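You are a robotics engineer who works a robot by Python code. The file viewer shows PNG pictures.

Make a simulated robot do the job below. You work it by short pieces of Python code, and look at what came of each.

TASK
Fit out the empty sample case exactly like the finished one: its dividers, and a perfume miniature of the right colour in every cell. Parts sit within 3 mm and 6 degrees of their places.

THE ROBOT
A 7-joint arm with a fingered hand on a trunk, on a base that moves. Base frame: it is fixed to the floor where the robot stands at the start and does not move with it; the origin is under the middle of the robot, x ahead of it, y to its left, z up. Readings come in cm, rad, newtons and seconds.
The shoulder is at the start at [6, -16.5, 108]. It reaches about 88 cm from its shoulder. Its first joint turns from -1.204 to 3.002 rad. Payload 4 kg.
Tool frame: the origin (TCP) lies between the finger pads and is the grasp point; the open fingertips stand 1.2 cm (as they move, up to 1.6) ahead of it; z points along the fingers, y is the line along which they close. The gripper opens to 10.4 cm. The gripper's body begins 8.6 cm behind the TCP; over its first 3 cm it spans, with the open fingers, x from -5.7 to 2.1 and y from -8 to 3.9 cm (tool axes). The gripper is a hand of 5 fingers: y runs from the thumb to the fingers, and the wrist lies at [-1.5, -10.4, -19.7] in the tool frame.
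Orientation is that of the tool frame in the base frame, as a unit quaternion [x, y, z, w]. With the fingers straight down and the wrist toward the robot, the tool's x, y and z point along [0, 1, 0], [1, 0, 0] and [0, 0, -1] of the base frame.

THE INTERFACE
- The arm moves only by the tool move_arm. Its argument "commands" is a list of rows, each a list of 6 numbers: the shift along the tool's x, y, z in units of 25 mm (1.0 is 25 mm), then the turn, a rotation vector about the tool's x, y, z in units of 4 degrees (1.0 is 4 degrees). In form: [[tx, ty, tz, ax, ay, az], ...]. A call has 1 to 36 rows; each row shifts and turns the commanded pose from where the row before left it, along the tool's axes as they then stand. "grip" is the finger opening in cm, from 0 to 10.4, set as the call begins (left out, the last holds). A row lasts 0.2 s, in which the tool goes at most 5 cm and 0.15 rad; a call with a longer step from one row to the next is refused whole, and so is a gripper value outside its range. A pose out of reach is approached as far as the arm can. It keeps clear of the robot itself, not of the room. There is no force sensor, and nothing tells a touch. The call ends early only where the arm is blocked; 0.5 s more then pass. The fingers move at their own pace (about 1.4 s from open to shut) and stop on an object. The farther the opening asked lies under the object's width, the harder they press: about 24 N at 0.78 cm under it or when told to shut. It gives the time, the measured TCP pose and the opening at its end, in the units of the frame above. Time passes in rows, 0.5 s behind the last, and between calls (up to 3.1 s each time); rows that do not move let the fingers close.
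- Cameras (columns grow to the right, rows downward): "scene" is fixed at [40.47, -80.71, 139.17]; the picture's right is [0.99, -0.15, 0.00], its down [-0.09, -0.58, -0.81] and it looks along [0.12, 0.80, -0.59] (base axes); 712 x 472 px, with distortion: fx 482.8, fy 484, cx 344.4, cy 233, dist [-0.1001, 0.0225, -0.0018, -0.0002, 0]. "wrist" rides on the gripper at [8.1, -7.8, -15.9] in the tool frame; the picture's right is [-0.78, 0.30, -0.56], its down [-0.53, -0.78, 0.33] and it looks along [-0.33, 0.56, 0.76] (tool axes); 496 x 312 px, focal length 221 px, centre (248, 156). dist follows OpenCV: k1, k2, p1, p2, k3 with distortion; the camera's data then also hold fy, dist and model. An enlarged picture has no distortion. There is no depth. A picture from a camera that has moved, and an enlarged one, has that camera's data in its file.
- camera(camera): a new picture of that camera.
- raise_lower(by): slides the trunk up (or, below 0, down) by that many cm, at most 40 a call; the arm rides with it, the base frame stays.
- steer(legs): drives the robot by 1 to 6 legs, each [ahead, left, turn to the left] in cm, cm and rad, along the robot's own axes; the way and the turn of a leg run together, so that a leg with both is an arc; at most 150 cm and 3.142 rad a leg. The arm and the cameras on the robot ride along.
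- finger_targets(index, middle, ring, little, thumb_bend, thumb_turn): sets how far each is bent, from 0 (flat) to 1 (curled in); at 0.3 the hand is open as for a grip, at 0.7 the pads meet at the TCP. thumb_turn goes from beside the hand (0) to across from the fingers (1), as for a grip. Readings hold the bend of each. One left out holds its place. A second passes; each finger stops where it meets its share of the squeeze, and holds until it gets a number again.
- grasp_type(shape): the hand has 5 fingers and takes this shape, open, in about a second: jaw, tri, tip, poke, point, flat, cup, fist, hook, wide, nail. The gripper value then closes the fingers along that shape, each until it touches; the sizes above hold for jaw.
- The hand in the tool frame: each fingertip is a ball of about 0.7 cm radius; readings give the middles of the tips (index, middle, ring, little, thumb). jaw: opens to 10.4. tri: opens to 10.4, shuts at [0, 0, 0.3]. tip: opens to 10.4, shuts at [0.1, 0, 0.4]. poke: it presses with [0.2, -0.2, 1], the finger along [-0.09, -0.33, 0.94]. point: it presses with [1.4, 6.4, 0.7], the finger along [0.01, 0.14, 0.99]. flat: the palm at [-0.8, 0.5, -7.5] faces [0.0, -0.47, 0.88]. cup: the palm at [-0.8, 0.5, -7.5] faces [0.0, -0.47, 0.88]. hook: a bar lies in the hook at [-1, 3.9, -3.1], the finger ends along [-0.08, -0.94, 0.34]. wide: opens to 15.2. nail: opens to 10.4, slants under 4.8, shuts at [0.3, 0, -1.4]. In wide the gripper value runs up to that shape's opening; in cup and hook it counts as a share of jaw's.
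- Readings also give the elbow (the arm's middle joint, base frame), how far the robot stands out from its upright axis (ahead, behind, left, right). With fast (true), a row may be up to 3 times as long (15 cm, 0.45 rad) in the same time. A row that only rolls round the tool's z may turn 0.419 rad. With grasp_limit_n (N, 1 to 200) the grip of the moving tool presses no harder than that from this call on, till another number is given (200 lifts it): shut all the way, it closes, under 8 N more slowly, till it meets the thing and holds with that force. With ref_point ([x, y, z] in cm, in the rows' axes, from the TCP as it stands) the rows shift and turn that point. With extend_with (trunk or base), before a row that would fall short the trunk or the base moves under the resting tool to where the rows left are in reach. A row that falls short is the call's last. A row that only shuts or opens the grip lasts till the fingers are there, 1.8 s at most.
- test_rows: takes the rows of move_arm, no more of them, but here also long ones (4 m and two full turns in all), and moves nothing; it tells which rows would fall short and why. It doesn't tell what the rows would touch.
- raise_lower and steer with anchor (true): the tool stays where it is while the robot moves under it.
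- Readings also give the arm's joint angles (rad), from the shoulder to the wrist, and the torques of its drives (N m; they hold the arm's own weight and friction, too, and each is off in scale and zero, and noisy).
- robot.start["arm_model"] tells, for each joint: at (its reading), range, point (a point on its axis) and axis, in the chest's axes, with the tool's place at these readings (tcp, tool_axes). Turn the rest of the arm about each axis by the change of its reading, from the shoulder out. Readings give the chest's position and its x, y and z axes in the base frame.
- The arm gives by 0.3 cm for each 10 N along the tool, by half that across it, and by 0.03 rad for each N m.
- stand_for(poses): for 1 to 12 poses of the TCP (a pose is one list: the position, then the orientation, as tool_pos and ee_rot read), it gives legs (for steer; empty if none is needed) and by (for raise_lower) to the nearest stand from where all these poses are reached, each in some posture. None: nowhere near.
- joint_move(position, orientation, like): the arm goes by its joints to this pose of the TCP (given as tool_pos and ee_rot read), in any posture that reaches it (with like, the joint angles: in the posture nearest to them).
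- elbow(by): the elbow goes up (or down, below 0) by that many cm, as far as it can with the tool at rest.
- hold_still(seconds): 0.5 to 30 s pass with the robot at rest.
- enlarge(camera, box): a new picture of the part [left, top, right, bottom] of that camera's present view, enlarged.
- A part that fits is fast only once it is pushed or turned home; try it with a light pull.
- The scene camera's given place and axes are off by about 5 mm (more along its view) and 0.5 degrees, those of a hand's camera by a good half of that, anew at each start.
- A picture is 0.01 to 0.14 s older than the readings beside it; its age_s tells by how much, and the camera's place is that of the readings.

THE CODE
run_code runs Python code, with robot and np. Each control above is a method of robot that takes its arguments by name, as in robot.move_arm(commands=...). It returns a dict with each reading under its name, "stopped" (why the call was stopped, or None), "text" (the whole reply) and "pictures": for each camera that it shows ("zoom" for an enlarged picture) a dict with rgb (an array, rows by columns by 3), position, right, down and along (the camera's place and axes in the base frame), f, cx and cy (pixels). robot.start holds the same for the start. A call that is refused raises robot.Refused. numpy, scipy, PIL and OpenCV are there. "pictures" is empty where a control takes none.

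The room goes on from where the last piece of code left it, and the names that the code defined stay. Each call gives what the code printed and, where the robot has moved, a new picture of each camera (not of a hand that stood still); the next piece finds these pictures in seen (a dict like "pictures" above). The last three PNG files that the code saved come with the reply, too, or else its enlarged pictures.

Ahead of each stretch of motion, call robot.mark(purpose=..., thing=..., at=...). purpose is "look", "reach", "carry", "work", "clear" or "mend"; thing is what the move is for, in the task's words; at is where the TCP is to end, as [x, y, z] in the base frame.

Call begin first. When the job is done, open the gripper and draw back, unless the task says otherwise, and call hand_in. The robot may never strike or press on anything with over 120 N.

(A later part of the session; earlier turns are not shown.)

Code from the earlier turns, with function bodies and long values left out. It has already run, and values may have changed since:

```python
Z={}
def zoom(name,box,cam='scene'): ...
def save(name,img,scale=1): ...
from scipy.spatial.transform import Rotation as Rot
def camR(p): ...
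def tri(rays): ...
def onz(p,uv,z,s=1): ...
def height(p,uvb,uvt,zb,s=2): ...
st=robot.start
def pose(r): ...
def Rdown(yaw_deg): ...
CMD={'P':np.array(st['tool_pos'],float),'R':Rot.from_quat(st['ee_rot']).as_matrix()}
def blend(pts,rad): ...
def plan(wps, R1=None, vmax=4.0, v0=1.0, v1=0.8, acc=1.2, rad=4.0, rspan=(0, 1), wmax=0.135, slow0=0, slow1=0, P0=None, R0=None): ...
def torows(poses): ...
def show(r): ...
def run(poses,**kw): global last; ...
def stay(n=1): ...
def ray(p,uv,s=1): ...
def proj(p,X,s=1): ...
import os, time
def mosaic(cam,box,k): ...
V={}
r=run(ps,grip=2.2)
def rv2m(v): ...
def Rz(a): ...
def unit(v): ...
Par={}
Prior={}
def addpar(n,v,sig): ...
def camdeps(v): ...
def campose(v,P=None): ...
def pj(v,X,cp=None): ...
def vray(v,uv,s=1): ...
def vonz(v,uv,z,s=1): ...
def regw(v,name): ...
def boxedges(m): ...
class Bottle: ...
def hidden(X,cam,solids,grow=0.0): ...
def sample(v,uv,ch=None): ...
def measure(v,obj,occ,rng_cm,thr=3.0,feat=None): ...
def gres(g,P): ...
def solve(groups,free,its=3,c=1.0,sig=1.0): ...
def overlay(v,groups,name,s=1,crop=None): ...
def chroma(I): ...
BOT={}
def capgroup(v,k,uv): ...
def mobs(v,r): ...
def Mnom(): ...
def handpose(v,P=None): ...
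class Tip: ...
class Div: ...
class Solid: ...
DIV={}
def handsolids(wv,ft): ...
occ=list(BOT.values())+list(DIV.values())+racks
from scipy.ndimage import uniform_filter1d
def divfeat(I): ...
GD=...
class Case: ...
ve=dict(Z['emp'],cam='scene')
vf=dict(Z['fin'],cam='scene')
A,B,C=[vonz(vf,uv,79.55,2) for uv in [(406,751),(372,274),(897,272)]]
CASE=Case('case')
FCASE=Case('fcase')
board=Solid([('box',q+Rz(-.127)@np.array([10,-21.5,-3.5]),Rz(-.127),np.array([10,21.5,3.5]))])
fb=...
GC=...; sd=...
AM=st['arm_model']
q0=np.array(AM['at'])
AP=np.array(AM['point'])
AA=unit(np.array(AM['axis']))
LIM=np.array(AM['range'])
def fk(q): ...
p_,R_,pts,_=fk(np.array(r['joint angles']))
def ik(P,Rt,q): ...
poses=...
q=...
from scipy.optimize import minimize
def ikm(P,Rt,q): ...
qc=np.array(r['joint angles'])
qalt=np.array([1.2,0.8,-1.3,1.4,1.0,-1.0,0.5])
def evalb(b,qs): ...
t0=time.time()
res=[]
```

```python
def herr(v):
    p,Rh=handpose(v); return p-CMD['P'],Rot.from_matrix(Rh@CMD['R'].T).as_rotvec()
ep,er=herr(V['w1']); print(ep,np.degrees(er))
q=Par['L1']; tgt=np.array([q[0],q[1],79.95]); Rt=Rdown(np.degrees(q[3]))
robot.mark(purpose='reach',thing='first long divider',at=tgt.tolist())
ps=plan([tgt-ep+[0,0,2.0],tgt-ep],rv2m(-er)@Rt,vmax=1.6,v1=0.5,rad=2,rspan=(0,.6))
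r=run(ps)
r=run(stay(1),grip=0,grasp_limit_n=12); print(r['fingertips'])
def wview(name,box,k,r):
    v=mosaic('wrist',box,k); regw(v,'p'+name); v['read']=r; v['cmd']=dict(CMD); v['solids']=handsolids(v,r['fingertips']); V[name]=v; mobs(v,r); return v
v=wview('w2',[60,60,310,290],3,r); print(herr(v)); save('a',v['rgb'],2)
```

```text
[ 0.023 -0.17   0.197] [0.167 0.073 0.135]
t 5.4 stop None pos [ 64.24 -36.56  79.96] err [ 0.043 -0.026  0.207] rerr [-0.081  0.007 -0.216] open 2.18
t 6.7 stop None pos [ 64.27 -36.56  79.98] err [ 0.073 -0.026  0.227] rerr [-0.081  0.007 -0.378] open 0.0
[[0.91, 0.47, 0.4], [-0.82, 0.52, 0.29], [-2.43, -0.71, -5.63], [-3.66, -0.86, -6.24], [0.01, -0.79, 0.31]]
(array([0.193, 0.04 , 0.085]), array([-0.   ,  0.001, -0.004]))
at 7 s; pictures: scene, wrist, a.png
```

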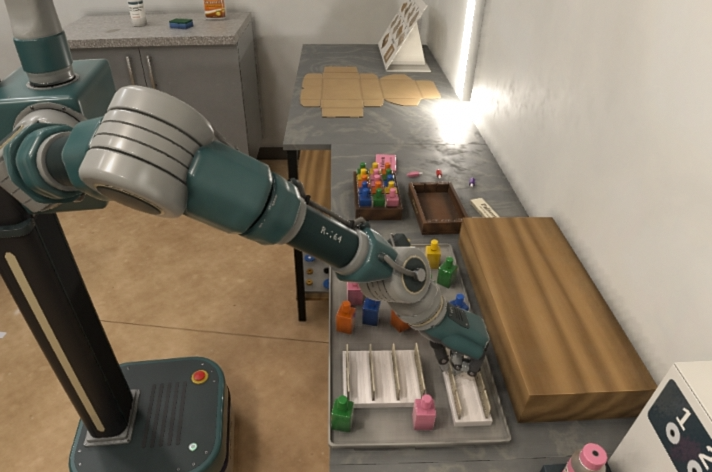

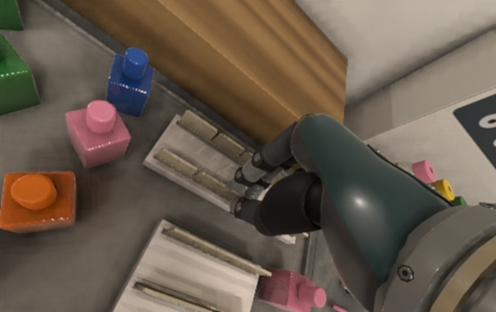

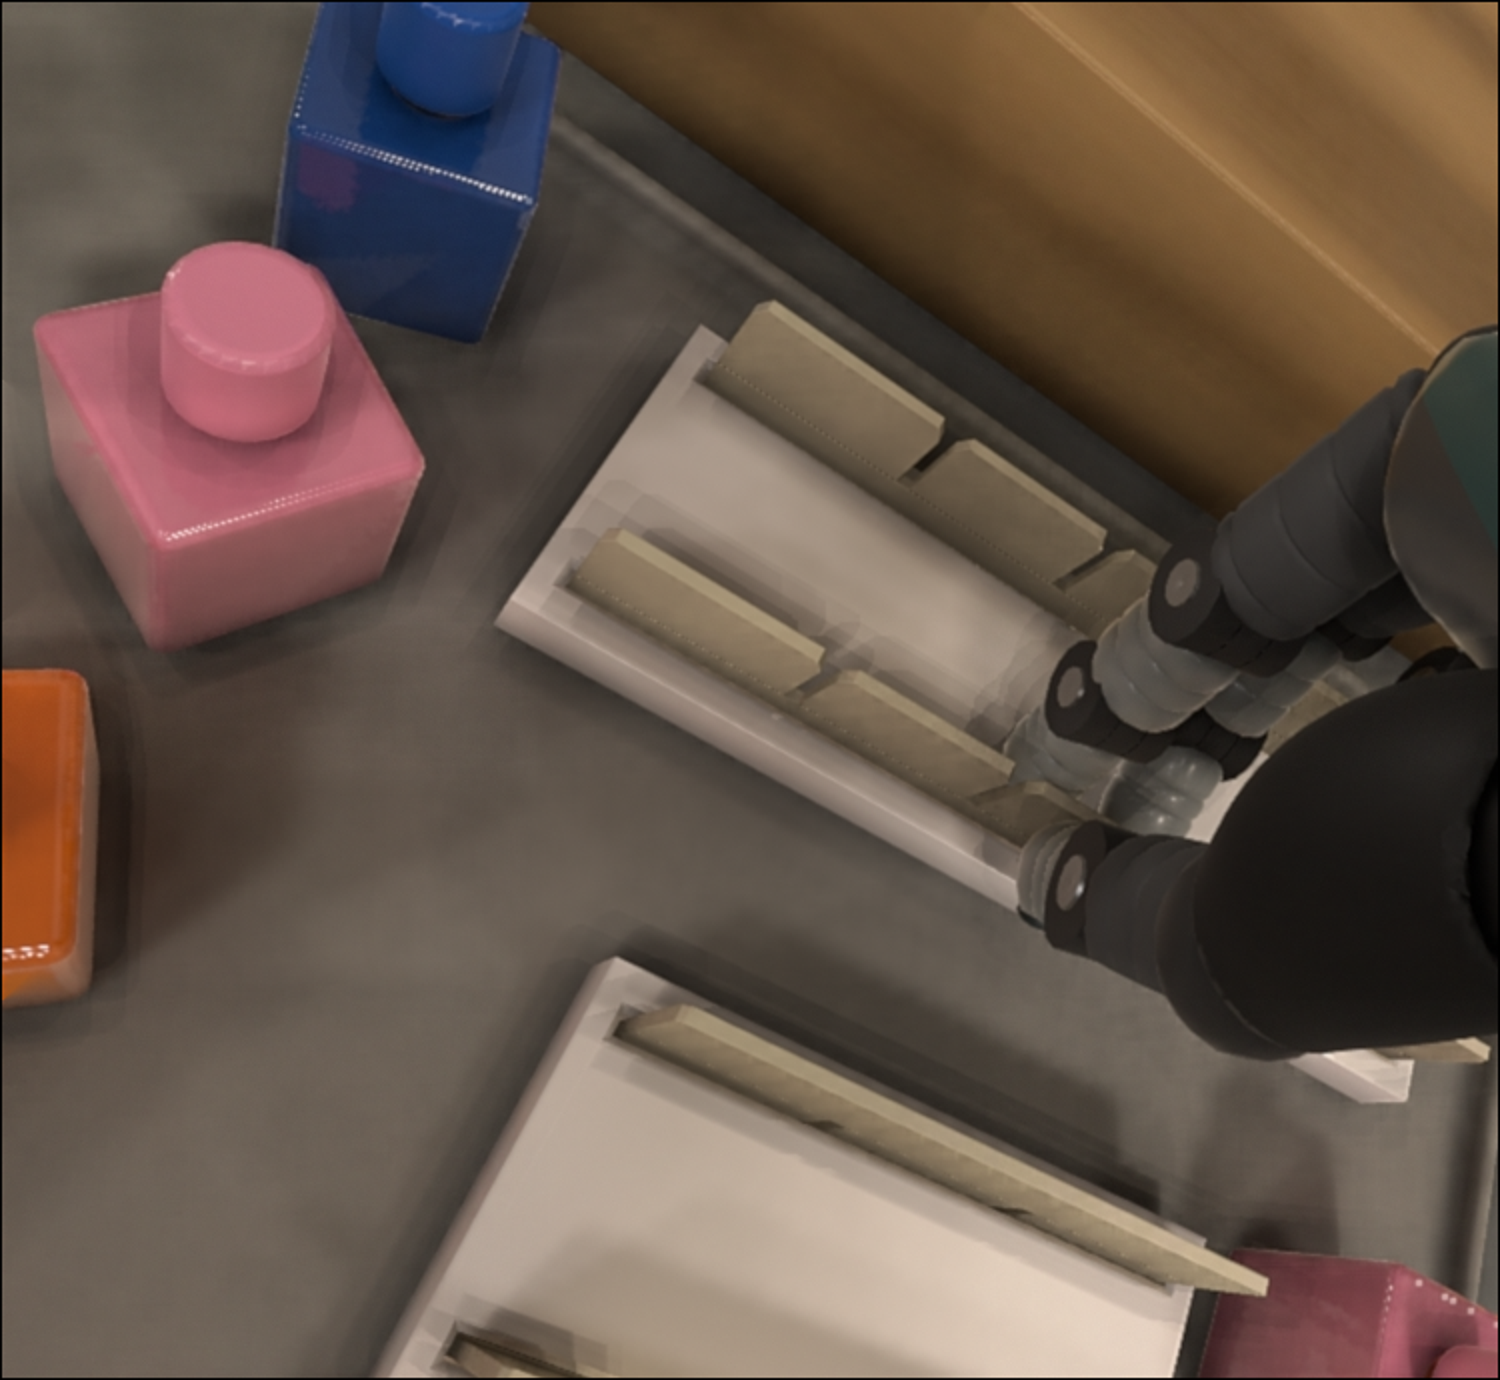

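```python
def locate(v,objs,occ,rngs=(.3,.15,.08),extra=[]):
    for rng in rngs:
        Gs=[g for o in objs for g in [measure(v,o,occ,rng,thr=2.5)] if g]
        sd=solve(Gs,[v['pp']]+extra,c=max(.7,rng*10),its=2)
    return Gs,sd
Prior['pw2']=(np.zeros(6),np.array([.3,.3,.3,.01,.01,.01]))
G2,sd=locate(v,list(BOT.values())+[DIV[k] for k in ['L2','S3','S4']],occ)
print(Par['pw2'],sd)
hp=handpose(v); print('hand',hp[0],'read',r['tool_pos'],'cmd',CMD['P'],np.degrees(herr(v)[1]))
addpar('L1g',Par['L1'].copy(),[.3,.3,.3,.05,.05,.2]); D=Div('L1g',True)
oc=[o for o in occ if o is not DIV['L1']]
for rng in(.3,.15,.08,.05):
    g=measure(v,D,oc,rng,thr=2); sd=solve([g],['L1g'],c=max(.7,rng*10))
print(Par['L1'],Par['L1g'],sd)
overlay(v,G2+[g],'a',2)
```

```text
[-0.221 -0.019  0.219 -0.003 -0.002 -0.001] {'pw2': array([0.024, 0.025, 0.015, 0.001, 0.001, 0.001])}
hand [ 64.185 -36.562  80.092] read [64.27, -36.56, 79.98] cmd [ 64.197 -36.534  79.753] [-0.163 -0.017 -0.294]
[ 64.22  -36.704  80.316  -0.128  -0.     -0.009] [ 64.037 -36.665  80.203  -0.13   -0.005   0.08 ] {'L1g': array([0.092, 0.033, 0.184, 0.011, 0.018, 0.094])}
at 7 s; pictures: a.png
```

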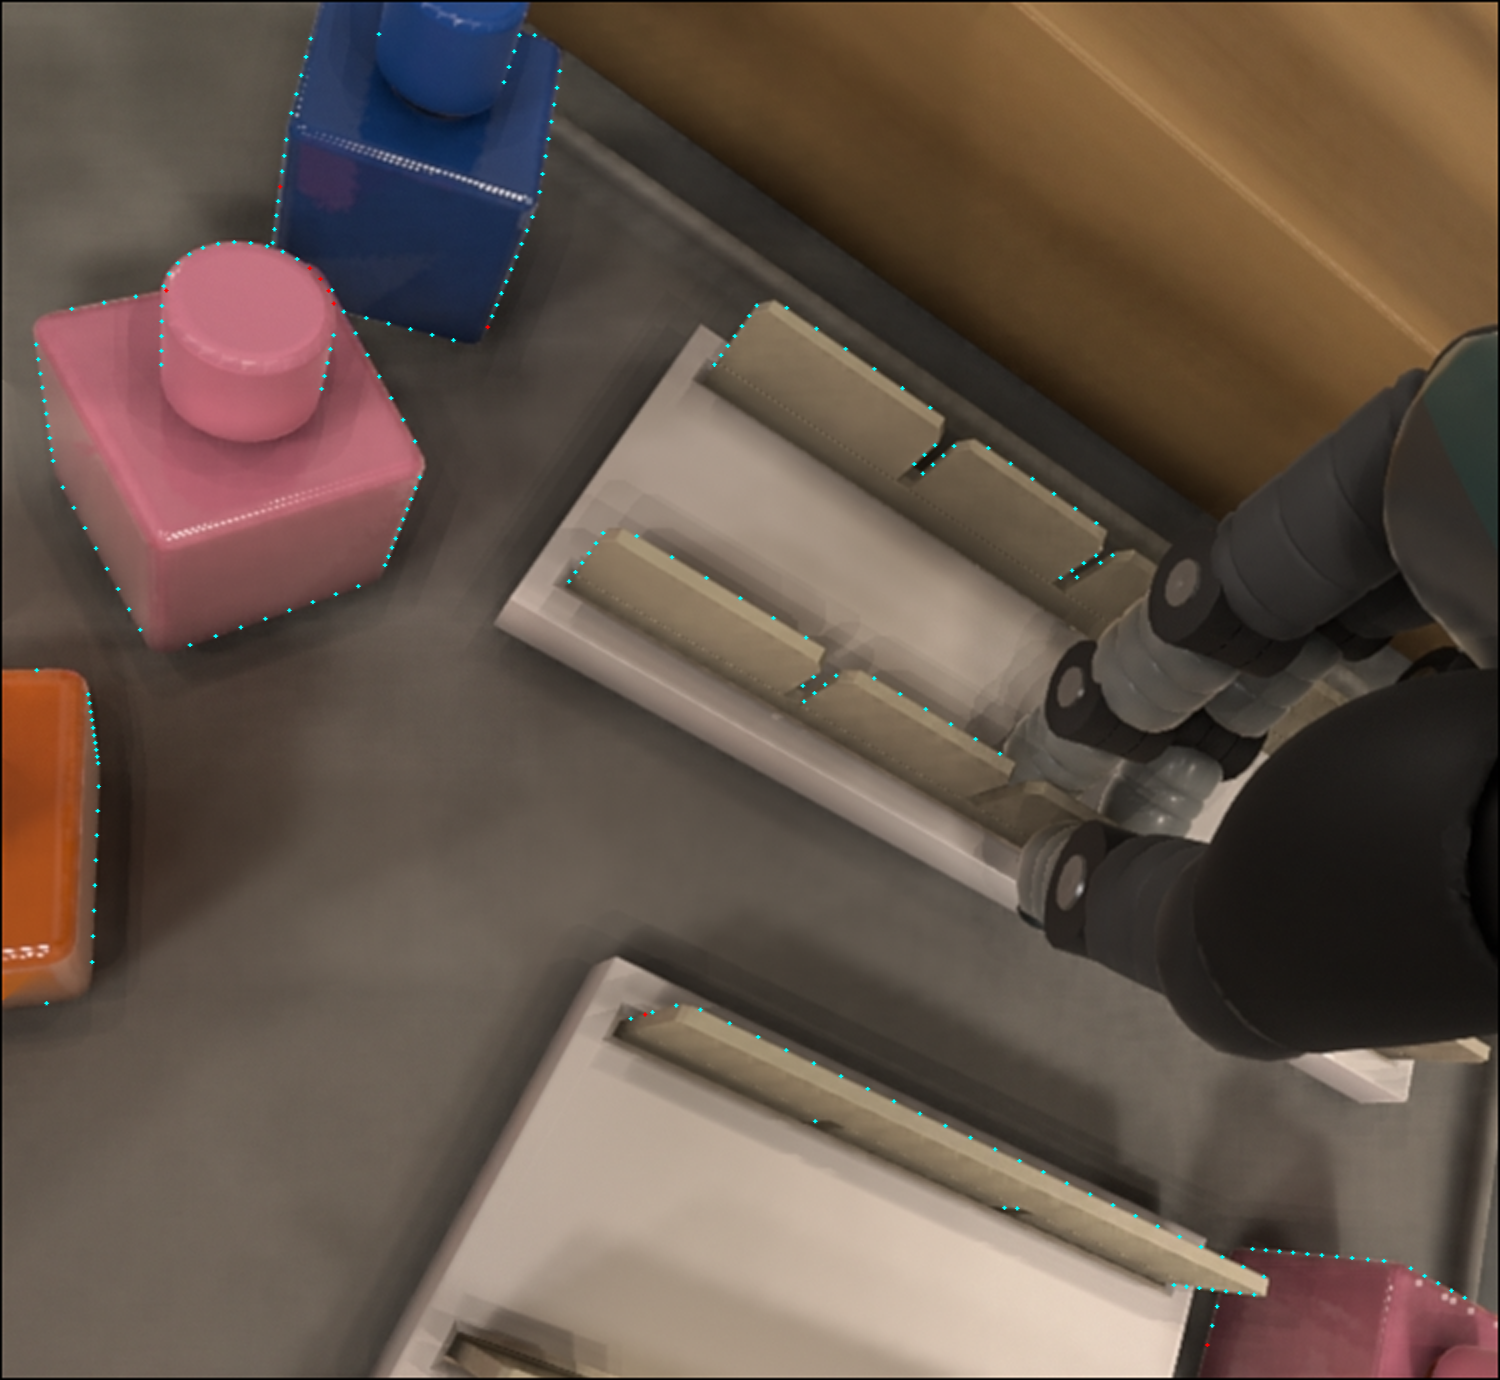

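```python
def ikn(P,Rt,q,n=60):
    q=q.copy()
    for it in range(n):
        p,Rr,pts,axs=fk(q); e=np.r_[(P-p)/30,Rot.from_matrix(Rt@Rr.T).as_rotvec()]
        if np.linalg.norm(e)<1e-5: break
        J=np.r_[np.cross(axs,p-pts).T/30,axs.T]; dq=J.T@np.linalg.solve(J@J.T+1e-5*np.eye(6),e); dq*=min(1,0.2/np.abs(dq).max()); q=np.clip(q+dq,LIM[:,0],LIM[:,1])
    return q,np.linalg.norm(e)
qc=np.array(r['joint angles']); print(qc,r['elbow'])
qa,e=ikn(np.array([64.2,-36.1,92-108]),Rdown(-7),qc); print('after lift',qa,e)
ch=np.array([12,10.6,108]); rng_=np.random.default_rng(0); sols=[]
for i in range(60):
    q,e=ikn(np.array([75.1,10,90])-ch,Rdown(-4.4),np.array([1.2,.7,-1.3,1.4,1.5,-1,0])+rng_.normal(size=7)*[.6,.4,.6,.1,.5,.3,.5])
    if e<1e-4: sols.append(q)
sols.sort(key=lambda q:fk(q)[2][3][2])
for q in sols[::5]:
    tr=[fk(qa+(q-qa)*t) for t in np.linspace(0,1,11)]; Pp=np.array([x[0] for x in tr])+ch
    print(np.round(q,2),'elbow',np.round(fk(q)[2][3]+ch),'zmin %.0f zmax %.0f xmax %.0f ymin %.0f tilt %.0f'%(Pp[:,2].min(),Pp[:,2].max(),Pp[:,0].max(),Pp[:,1].min(),max(np.degrees(np.arccos(-x[1][2,2])) for x in tr)))
```

```text
[-1.016  2.393  0.307  1.452  1.529 -0.307  0.934] [28.43, -39.12, 119.87]
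after lift [-0.793  2.318  0.399  1.456  1.83  -0.567  0.559] 4.94579681652683e-07
code21:18: RuntimeWarning: invalid value encountered in arccos
  print(np.round(q,2),'elbow',np.round(fk(q)[2][3]+ch),'zmin %.0f zmax %.0f xmax %.0f ymin %.0f tilt %.0f'%(Pp[:,2].min(),Pp[:,2].max(),Pp[:,0].max(),Pp[:,1].min(),max(np.degrees(np.arccos(-x[1][2,2])) for x in tr)))
[ 0.86 -0.06 -0.38  1.6  -0.01 -1.84  0.45] elbow [45. -3. 87.] zmin 69 zmax 93 xmax 76 ymin -48 tilt nan
[ 1.09  0.27 -0.82  1.6   0.47 -1.74  0.87] elbow [ 48. -13.  94.] zmin 72 zmax 93 xmax 76 ymin -46 tilt nan
[ 1.18  0.33 -0.96  1.6   0.59 -1.68  0.96] elbow [ 49. -15.  97.] zmin 72 zmax 93 xmax 76 ymin -46 tilt nan
[ 1.22  0.36 -1.03  1.6   0.65 -1.65  1.01] elbow [ 49. -16.  98.] zmin 73 zmax 93 xmax 76 ymin -46 tilt nan
[ 1.24  0.37 -1.06  1.6   0.67 -1.64  1.03] elbow [ 49. -16.  99.] zmin 73 zmax 93 xmax 76 ymin -46 tilt nan
[ 1.32  0.41 -1.17  1.6   0.75 -1.58  1.09] elbow [ 49. -17. 101.] zmin 73 zmax 94 xmax 76 ymin -46 tilt nan
[ 1.48  0.45 -1.39  1.6   0.89 -1.47  1.2 ] elbow [ 49. -19. 106.] zmin 74 zmax 94 xmax 76 ymin -46 tilt nan
[ 1.57  0.46 -1.52  1.6   0.96 -1.4   1.25] elbow [ 49. -19. 108.] zmin 74 zmax 94 xmax 76 ymin -46 tilt nan
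[ 1.6   0.46 -1.57  1.6   0.99 -1.37  1.27] elbow [ 49. -19. 109.] zmin 74 zmax 94 xmax 76 ymin -46 tilt nan
[ 1.71  0.46 -1.71  1.6   1.07 -1.28  1.32] elbow [ 49. -19. 112.] zmin 74 zmax 94 xmax 76 ymin -45 tilt nan
[ 1.77  0.45 -1.79  1.6   1.11 -1.23  1.35] elbow [ 49. -18. 114.] zmin 74 zmax 94 xmax 76 ymin -45 tilt nan
[ 1.9   0.41 -1.97  1.6   1.21 -1.11  1.41] elbow [ 48. -17. 118.] zmin 74 zmax 94 xmax 76 ymin -45 tilt nan
at 7 s; pictures: none, as the robot has not moved
```

```python
for k in BOT: print(k,Par[k][:2],round(np.degrees(Par[k][2]),1),round((np.degrees(Par[k][2])+45)%90,1))
poses=[((68.2,-37.2,80),-7),((48.4,-34.7,80),-7),((48.4,-34.7,88),0),((78.3,9.8,80.5),-4),((77.2,14.5,80.5),86),((76.4,5.2,80.5),86),((80.3,15.8,82.5),41),((74,16.3,82.5),41),((46.5,-42,82.3),21),((49.8,-23.5,82.3),15),((49.8,-23.5,90),15),((54.6,-6.9,82.3),60),((70.7,-14.7,82.3),80),((62,-15,90),40)]
res=[];t0=time.time()
for bx in(10,14,18):
  for by in(12,18,24,30):
    for h in(0,0.2,0.4,0.6):
      for z in(88,94,100,108):
        m,Q=evalb((bx,by,h,z),qc); res.append((m.min(),(bx,by,h,z),m,Q))
res.sort(key=lambda x:-x[0])
for x in res[:16]: print(x[1],np.round(x[2],2))
print(time.time()-t0); print(np.round(res[0][3],2))
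```

```text
B1 [54.654 -6.847] 14.4 59.4
Y2 [64.094 -7.904] -36.6 8.4
Y3 [69.592 -9.111] -11.8 33.2
G1 [ 70.834 -14.684] 43.6 88.6
Y1 [ 53.421 -12.919] 11.1 56.1
O2 [ 61.213 -15.204] -18.7 26.3
G2 [ 65.455 -18.573] -31.5 13.5
P1 [ 52.438 -17.048] -5.5 39.5
B2 [ 54.48  -22.396] -20.5 24.5
O1 [ 49.815 -23.552] -25.8 19.2
O3 [ 59.456 -24.4  ] 25.7 70.7
P2 [ 64.484 -24.829] -40.6 4.4
B3 [ 69.398 -24.673] 15.5 60.5
G3 [ 46.53  -42.009] -20.6 24.4
P3 [ 58.035 -43.584] -8.8 36.2
(18, 30, 0.4, 108) [0.74 0.6  0.52 0.54 0.27 0.4  0.56 0.32 0.27 0.39 0.28 0.28 0.4  0.36]
(10, 24, 0.6, 108) [0.72 0.61 0.53 0.71 0.19 0.33 0.53 0.7  0.35 0.4  0.3  0.26 0.4  0.31]
(18, 24, 0.4, 108) [0.6  0.48 0.38 0.46 0.21 0.34 0.42 0.47 0.37 0.27 0.16 0.28 0.46 0.34]
(18, 30, 0, 88) [0.59 0.17 0.6  0.28 0.12 0.17 0.18 0.3  0.14 0.55 0.56 0.4  0.24 0.58]
(18, 24, 0.6, 108) [0.64 0.24 0.25 0.43 0.86 0.62 0.36 0.4  0.23 0.49 0.37 0.17 0.56 0.09]
(14, 18, 0.2, 100) [0.47 0.21 0.34 0.16 0.06 0.1  0.11 0.2  0.37 0.24 0.4  0.33 0.35 0.57]
(18, 12, 0.2, 100) [0.69 0.05 0.06 0.1  0.06 0.17 0.07 0.14 0.16 0.09 0.07 0.1  0.51 0.37]
(18, 18, 0.4, 108) [0.53 0.37 0.26 0.31 0.15 0.27 0.3  0.38 0.56 0.17 0.03 0.22 0.53 0.35]
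(14, 30, 0, 88) [0.3  0.7  0.65 0.2  0.01 0.08 0.09 0.22 0.43 0.67 0.24 0.47 0.06 0.59]
(18, 24, 0, 100) [0.77 0.46 0.4  0.11 0.01 0.06 0.06 0.15 0.64 0.47 0.37 0.4  0.19 0.67]
(14, 30, 0, 94) [0.25 0.49 0.7  0.18 0.   0.03 0.09 0.21 0.37 0.66 0.66 0.57 0.03 0.68]
(18, 18, 0.2, 108) [0.59 0.28 0.14 0.11 0.   0.06 0.09 0.16 0.4  0.21 0.15 0.24 0.39 0.48]
(18, 12, 0.2, 94) [ 0.25 -0.01  0.32  0.14  0.09  0.24  0.11  0.17  0.29  0.07  0.26  0.14  0.54  0.35]
(18, 18, 0.4, 100) [ 0.45  0.24  0.2   0.46  0.31  0.45  0.41  0.46  0.43  0.02 -0.02  0.2   0.41  0.45]
(10, 12, 0.4, 94) [ 0.67 -0.02  0.29  0.26  0.14  0.22  0.2   0.3   0.27  0.05  0.37  0.33  0.58  0.66]
(18, 12, 0.2, 108) [ 0.48  0.24  0.09  0.01 -0.03  0.03 -0.    0.05  0.3   0.14  0.1   0.12  0.38  0.34]
62.075798749923706
[[ 0.48  1.83 -1.57  0.85  0.15  0.68  1.92]
 [-0.55  1.97 -1.77  1.39  1.63  1.23  0.94]
 [-0.63  2.05 -1.89  1.36  1.61  1.48  0.98]
 [-0.47  2.03 -0.1   1.98  0.87 -0.64  1.57]
 [-0.88  1.92  0.4   1.52  2.59 -0.85 -1.44]
 [-0.75  1.72  0.36  1.4   2.46 -1.08 -1.52]
 [-0.6   2.01  0.1   1.77  1.98 -0.35 -0.14]
 [-0.42  2.25 -0.27  2.01 -0.7   0.05  2.68]
 [-0.89  1.51 -2.01  0.5   1.93  1.74  1.07]
 [-0.76  2.18 -1.61  1.71  1.56  1.43  0.57]
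 [-0.87  2.28 -1.76  1.73  1.58  1.66  0.67]
 [ 0.78  2.29 -1.57  1.96 -0.33  0.75  1.37]
 [-0.75  1.35  0.83  1.06  2.05 -1.61 -1.65]
 [ 1.76  2.21 -1.57  1.67 -1.18  1.3   2.27]]
at 7 s; pictures: none, as the robot has not moved
```

```python
def track(q,P0,P1,R0,R1=None,n=20):
    R1=R0 if R1 is None else R1; rv=Rot.from_matrix(R0.T@R1).as_rotvec()
    for t in np.linspace(0,1,n+1)[1:]: q,e=ikn(P0+(P1-P0)*t,R0@rv2m(rv*t),q)
    return q,e
def swing(qa,q,ch):
    tr=[fk(qa+(q-qa)*t) for t in np.linspace(0,1,21)]; Pp=np.array([x[0] for x in tr])+ch
    d=unit(Pp[-1]-Pp[0]); dev=np.linalg.norm(np.cross(Pp-Pp[0],d),axis=1).max()
    return Pp,dev,max(np.degrees(np.arccos(np.clip(-x[1][2,2],-1,1))) for x in tr)
for b in [(14,9),(16,11),(18,12),(18,6)]:
    ch=np.array([b[0],b[1]-.4,108]); P0=np.array([64.2,-36.5,92])
    qb,e=track(qa,P0-[0,-.4,108],P0-ch,Rdown(-7)); print(b,np.round(qb,2),np.round(fk(qb)[2][3]+ch))
    for tg in [(75.1,10,92),(70,-15,92),(66,-28,92)]:
        best=[]
        for i in range(40):
            q,e=ikn(np.array(tg)-ch,Rdown(-4.4),np.array([1.0,1.0,-1.2,1.6,1.2,-1,0.6])+rng_.normal(size=7)*[.6,.3,.6,.1,.3,.3,.3])
            if e<1e-4 and q[1]<1.5:
                Pp,dev,tl=swing(qb,q,ch); best.append((dev,Pp[:,2].min(),Pp[:,1].min(),tl,np.round(q,2),np.round(fk(q)[2][3]+ch)))
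        best.sort(key=lambda x:x[0]); print('   ',tg,best[0] if best else None)
```

```text
(14, 9) [-0.05  1.89 -0.12  1.78  1.61 -0.73  0.42] [ 22. -40. 119.]
    (75.1, 10, 92) (np.float64(11.776701306266771), np.float64(80.22421178410085), np.float64(-36.96761009105352), np.float64(34.526064583705526), array([ 1.86,  0.41, -1.85,  1.65,  1.18, -1.24,  1.42]), array([ 51., -19., 117.]))
    (70, -15, 92) (np.float64(6.036970906478103), np.float64(86.3101776979705), np.float64(-36.67527178863582), np.float64(8.699572804961337), array([ 1.09,  1.03, -0.84,  1.94,  0.96, -1.5 ,  0.81]), array([ 37., -36., 101.]))
    (66, -28, 92) (np.float64(1.9046741613432236), np.float64(90.23681077690406), np.float64(-36.5000043752395), np.float64(1.4742910102394406), array([ 0.51,  0.85,  0.1 ,  1.91,  0.83, -1.74,  0.24]), array([ 33., -33.,  90.]))
(16, 11) [ 0.15  1.89 -0.33  1.78  1.65 -0.72  0.33] [ 22. -38. 118.]
    (75.1, 10, 92) (np.float64(10.530699023182624), np.float64(81.48223297593431), np.float64(-36.500056478196846), np.float64(28.56427278042695), array([ 1.77,  0.5 , -1.71,  1.76,  1.1 , -1.35,  1.41]), array([ 52., -20., 114.]))
    (70, -15, 92) (np.float64(5.0166172562870734), np.float64(87.24817884054852), np.float64(-36.500056478196846), np.float64(7.196289518615335), array([ 0.97,  1.09, -0.71,  2.  ,  0.98, -1.5 ,  0.77]), array([ 37., -35., 100.]))
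    (66, -28, 92) (np.float64(1.2734621255984735), np.float64(90.83462199939044), np.float64(-36.500056478196846), np.float64(1.8629247124141426), array([ 0.41,  1.39, -0.17,  1.93,  1.2 , -1.28,  0.48]), array([ 26., -39., 103.]))
(18, 12) [ 0.27  1.94 -0.49  1.81  1.71 -0.67  0.28] [ 23. -37. 120.]
    (75.1, 10, 92) (np.float64(9.54301080984373), np.float64(82.48898025960835), np.float64(-36.50009900103746), np.float64(33.42885793465483), array([ 2.04,  0.48, -2.04,  1.85,  1.24, -1.14,  1.55]), array([ 52., -19., 121.]))
    (70, -15, 92) (np.float64(4.600554960367462), np.float64(87.62032813661236), np.float64(-36.50009900103746), np.float64(7.003493195718498), array([ 0.87,  1.13, -0.61,  2.06,  1.  , -1.51,  0.76]), array([ 37., -35.,  99.]))
    (66, -28, 92) (np.float64(1.3457330863912311), np.float64(90.75215994681787), np.float64(-36.50009900103746), np.float64(2.283843463132199), array([ 0.17,  1.24,  0.19,  1.97,  1.14, -1.43,  0.39]), array([ 28., -37.,  98.]))
(18, 6) [ 0.15  2.01 -0.38  1.97  1.56 -0.63  0.57] [ 24. -42. 122.]
    (75.1, 10, 92) (np.float64(9.748667328397486), np.float64(82.37810376698502), np.float64(-36.499995881813305), np.float64(35.61288781516792), array([ 1.92,  0.35, -1.88,  1.75,  1.2 , -1.28,  1.57]), array([ 55., -20., 119.]))
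    (70, -15, 92) (np.float64(5.3120691774618445), np.float64(86.84091903909732), np.float64(-36.499995881813305), np.float64(7.463294305756156), array([ 0.99,  1.  , -0.74,  2.11,  0.92, -1.62,  0.9 ]), array([ 41., -38.,  99.]))
    (66, -28, 92) (np.float64(1.480305964049085), np.float64(90.65578374006449), np.float64(-36.499995881813305), np.float64(2.005655448211807), array([ 0.47,  1.4 , -0.25,  2.09,  1.16, -1.32,  0.65]), array([ 29., -44., 103.]))
at 7 s; pictures: none, as the robot has not moved
```

```python
robot.mark(purpose='carry',thing='first long divider',at=[75.1,10.0,80.1])
P0=CMD['P'].copy()
r=run(plan([P0+[0,0,11.0]],vmax=3,v0=0.7,v1=1.0,slow0=1.2))
print(r['fingertips'],r['joint angles'])
v=wview('w3',[0,0,310,300],3,r); save('a',v['rgb'],1.5)
vs=mosaic('scene',[410,240,520,390],4); V['s3']=vs; save('b',vs['rgb'],1.5)
```

```text
t 8.6 stop None pos [ 64.33 -36.56  90.56] err [ 0.133 -0.026 -0.193] rerr [-0.081  0.007 -0.216] open 0.0
[[0.96, 0.37, 0.45], [-0.81, 0.52, 0.2], [-2.54, -0.38, -6.64], [-3.69, -0.6, -7.09], [0.01, -0.79, 0.31]] [-0.805, 2.318, 0.398, 1.48, 1.751, -0.555, 0.644]
at 9 s; pictures: scene, wrist, a.png, b.png
```

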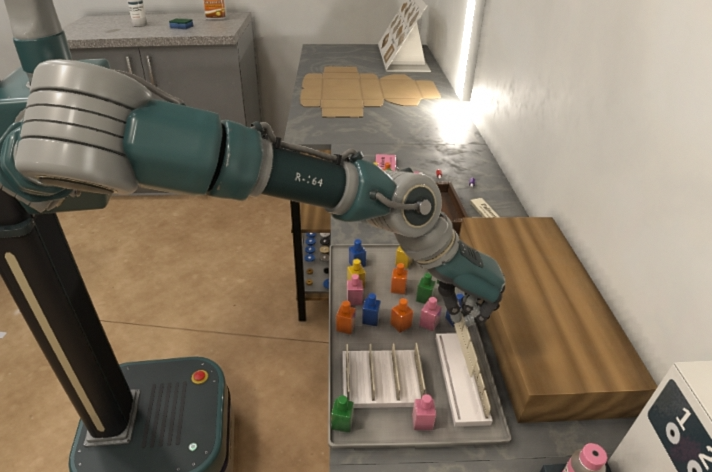

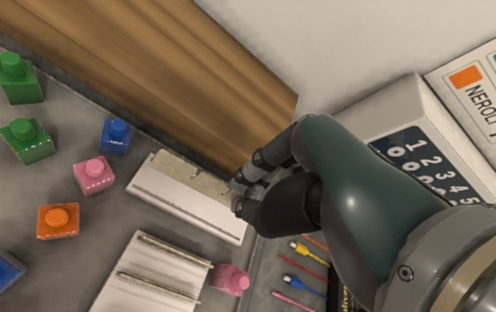

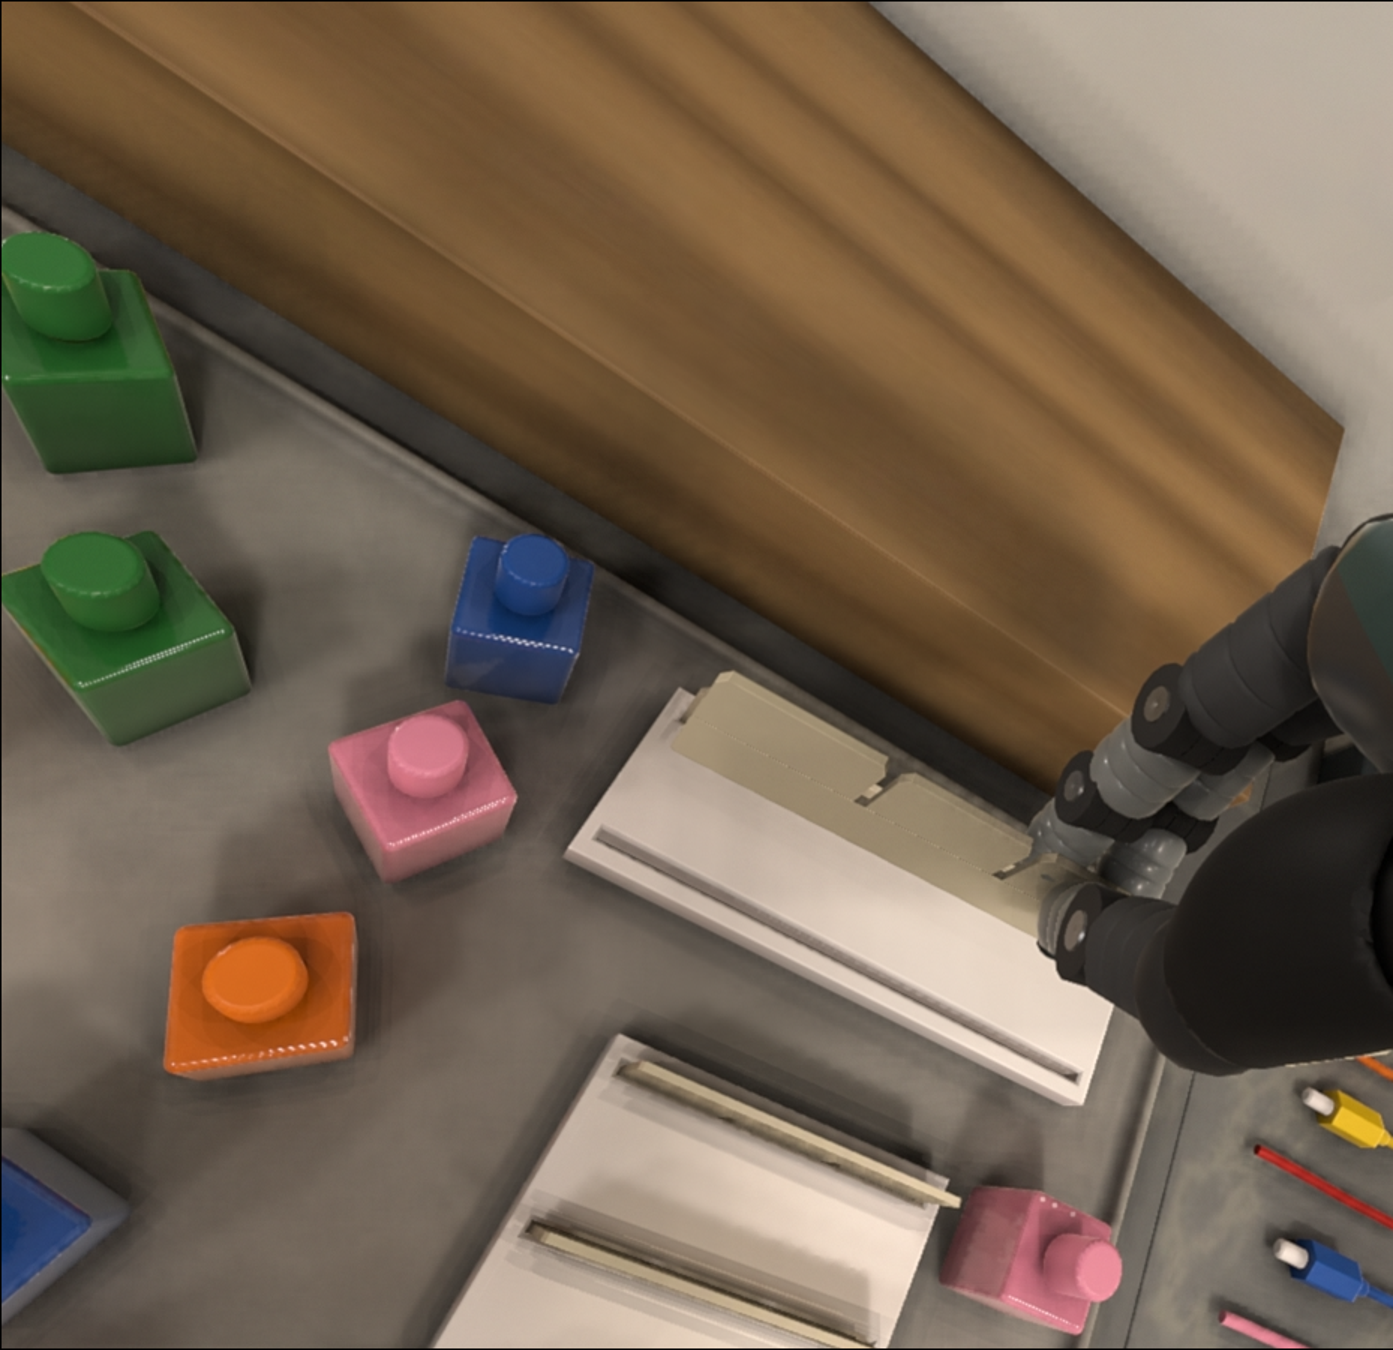

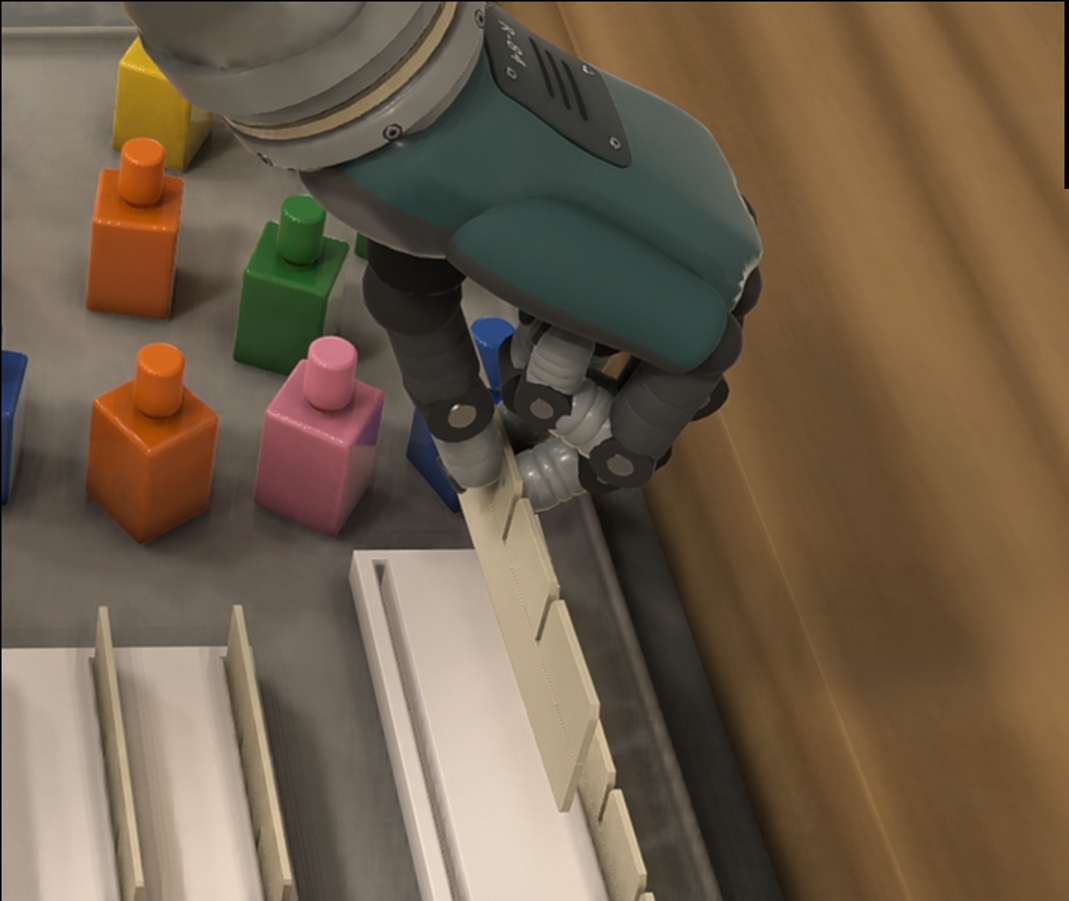

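```python
for k in ['pw0','pw1','pw2','pw3']: Prior[k]=(np.zeros(6),np.array([.12,.12,.12,.003,.003,.003]))
oc=[o for o in occ if o is not DIV['L1']]
G3,sd=locate(v,list(BOT.values())+[DIV[k] for k in ['S3','S4']],oc)
hp=handpose(v); print(Par['pw3'],'hand',hp[0],'read',r['tool_pos'],'cmd',CMD['P'],np.degrees(herr(v)[1]))
vs['solids']=handsolids(v,r['fingertips'])
def ptgroup(vw,D,loc,uv,w=0.3):
    def fun(P):
        t,Rr=D.pose(P); return pj(vw,t+Rr@np.array(loc(P)),campose(vw,P))[0]-uv
    return dict(fun=fun,w=np.ones(2)*w,deps=D.deps+camdeps(vw),c=100)
addpar('L1g',[*(hp[0]+[-.1,-.1,.2]),-.128,0,0],[.3,.3,.3,.1,.1,.2]); D=Div('L1g',True)
Gp=[ptgroup(vs,D,lambda P:[0,-P['ldim'][0],0],np.array([593,707])/1.5),ptgroup(vs,D,lambda P:[0,-P['ldim'][0],-P['ldim'][1]],np.array([565,809])/1.5),
ptgroup(v,D,lambda P:[-.1,P['ldim'][0],-P['ldim'][1]],np.array([670,748])/1.5),ptgroup(v,D,lambda P:[0,P['ldim'][0],0],np.array([722,674])/1.5)]
solve(Gp,['L1g']); print(Par['L1g'],[gres(g,Par) for g in Gp])
for rng in(.15,.08,.05):
    Gh=[measure(x,D,[],rng,thr=2) for x in (v,vs)]; sd=solve(Gh+GD,['L1g','ldim'],c=max(.7,rng*10))
print(Par['L1g'],np.degrees(Par['L1g'][3:]),sd,Par['ldim'])
def inhand(v,D):
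    p,Rh=handpose(v); t,Rr=D.pose(Par); return Rh.T@(t-p),Rh.T@Rr
print(inhand(v,D))
overlay(v,Gh,'a',3,[400,400,800,700]); overlay(vs,Gh,'b',4,[250,230,480,570])
```

```text
[-0.169  0.01   0.063  0.     0.    -0.001] hand [ 64.197 -36.6    90.719] read [64.33, -36.56, 90.56] cmd [ 64.197 -36.534  90.753] [-0.053  0.067 -0.27 ]
[ 63.995 -36.704  91.1    -0.1    -0.011   0.03 ] [array([0.763, 0.362]), array([-0.74 , -0.077]), array([ 0.69 , -0.354]), array([-0.752,  0.165])]
[ 64.093 -36.707  91.026  -0.1    -0.007   0.046] [-5.706 -0.402  2.66 ] {'L1g': array([0.017, 0.009, 0.039, 0.002, 0.005, 0.013]), 'ldim': array([0.007, 0.105, 0.002, 0.004, 0.005, 0.08 , 0.3  ])} [7.987 3.535 0.095 3.092 0.134 0.17  1.702]
(array([-0.121, -0.089, -0.306]), array([[ 0.036,  0.999,  0.005],
       [ 0.998, -0.036,  0.047],
       [ 0.047,  0.003, -0.999]]))
at 9 s; pictures: a.png, b.png
```

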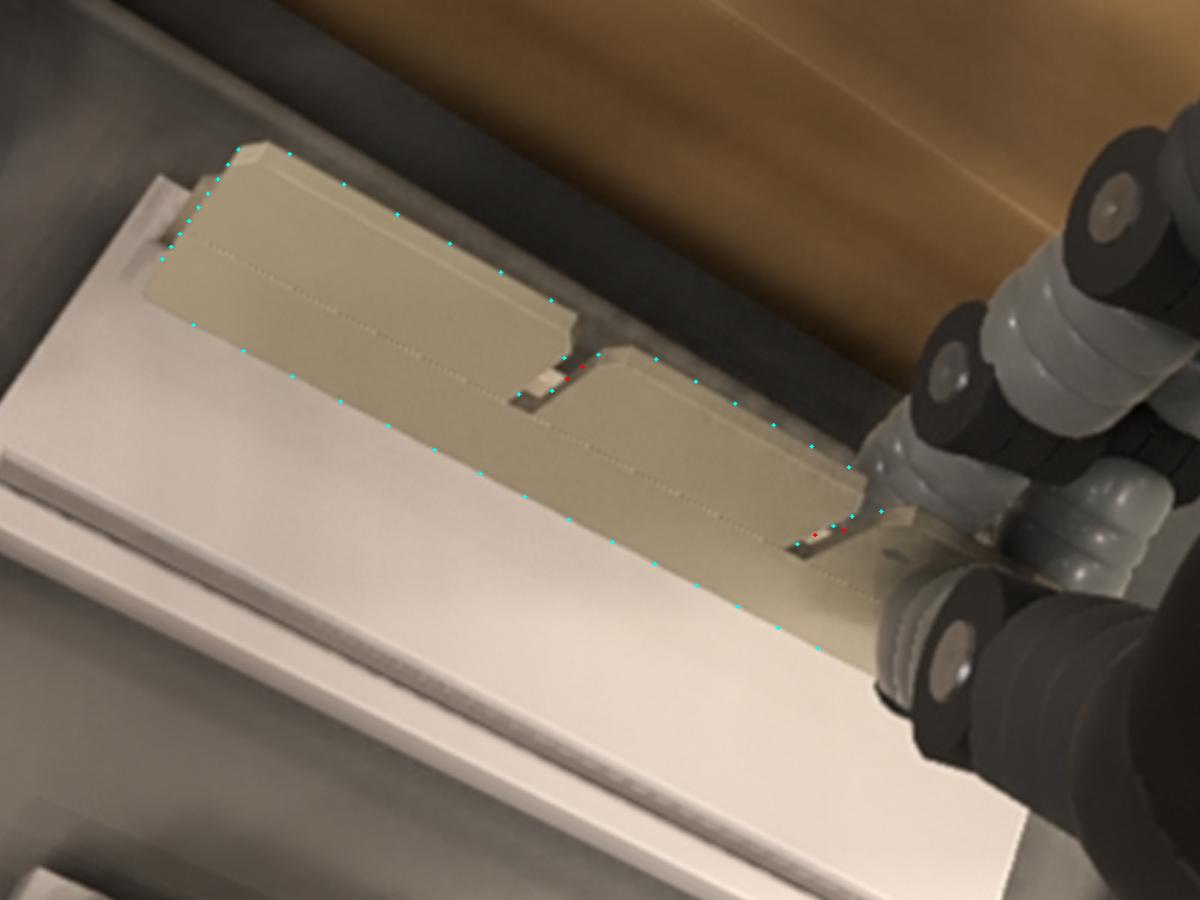

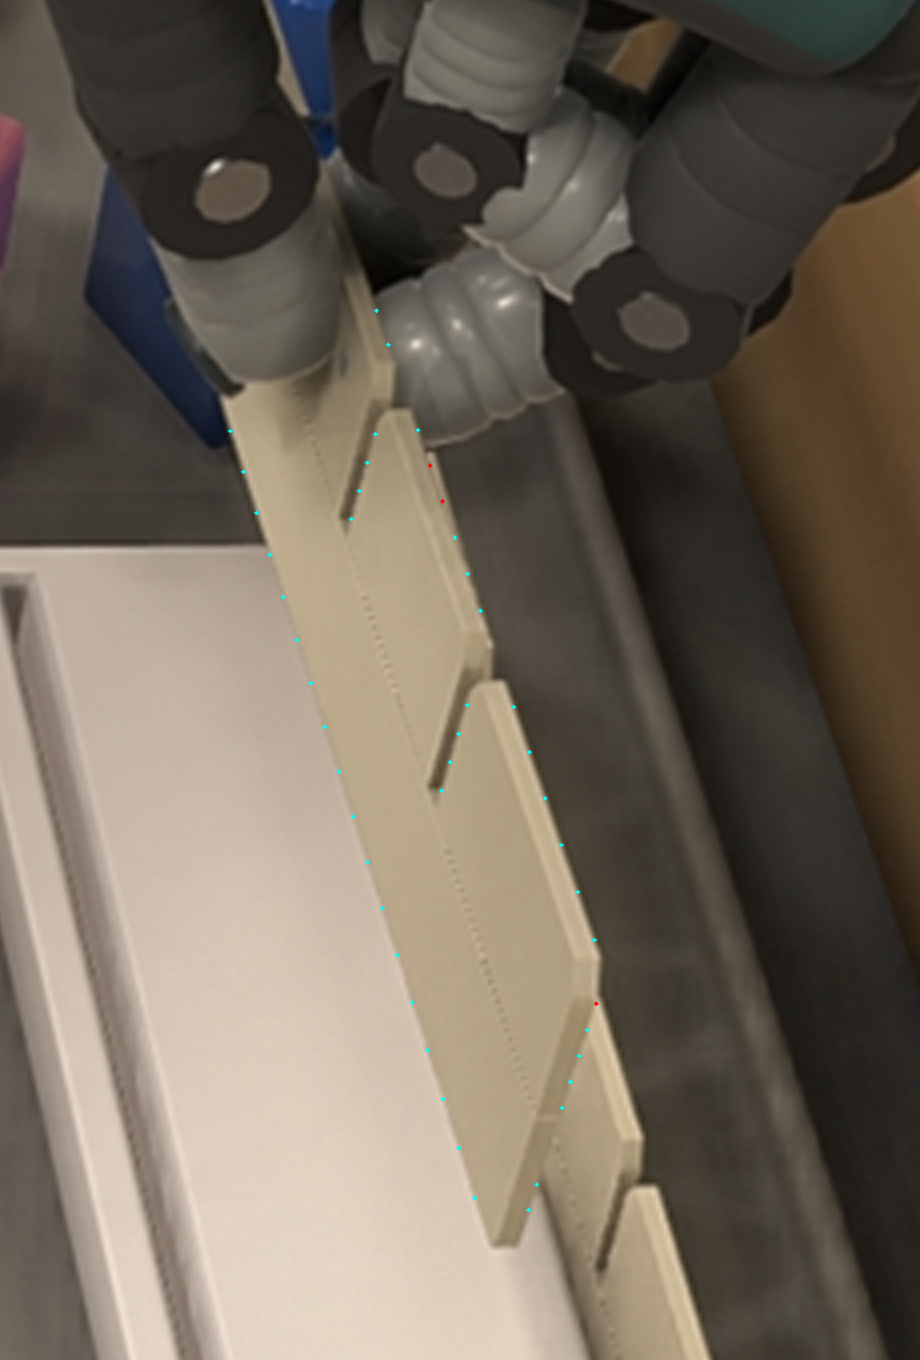

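```python
HELD=inhand(v,D)
r=robot.steer(legs=[[15,11,0]],anchor=True); print(r['text']); show(r)
```

```text
time_s: 12.9
tool_pos: [64.31, -36.45, 90.61]
ee_rot: [0.753, 0.658, -0.001, 0.003]
opening: 0.0
shape: tri
bend: [0.7, 0.71, 1.0, 1.0, 0.7, 1.0]
fingertips: [[0.96, 0.37, 0.45], [-0.81, 0.52, 0.2], [-2.54, -0.38, -6.64], [-3.69, -0.6, -7.09], [0.01, -0.79, 0.31]]
joint angles: [0.056, 1.878, -0.255, 1.777, 1.588, -0.71, 0.396]
joint torques: [5.86, 10.35, 4.21, -1.59, -0.14, 0.87, -0.03]
elbow: [22.52, -38.12, 117.99]
trunk travel left (down, up): [-57.4, 33.6]
robot x, y, heading: [15.24, 10.87, 0.0]
stands out: [53.8, 24.0, 24.0, 56.0]
chest position: [15.19, 10.73, 107.85]
chest axes: [[1.0, 0.0007, -0.0014], [-0.0007, 1.0, 0.004], [0.0014, -0.004, 1.0]]
t 12.9 stop None pos [ 64.31 -36.45  90.61] err [ 0.113  0.084 -0.143] rerr [-0.167 -0.068 -0.216] open 0.0
at 13 s; pictures: scene, wrist
```

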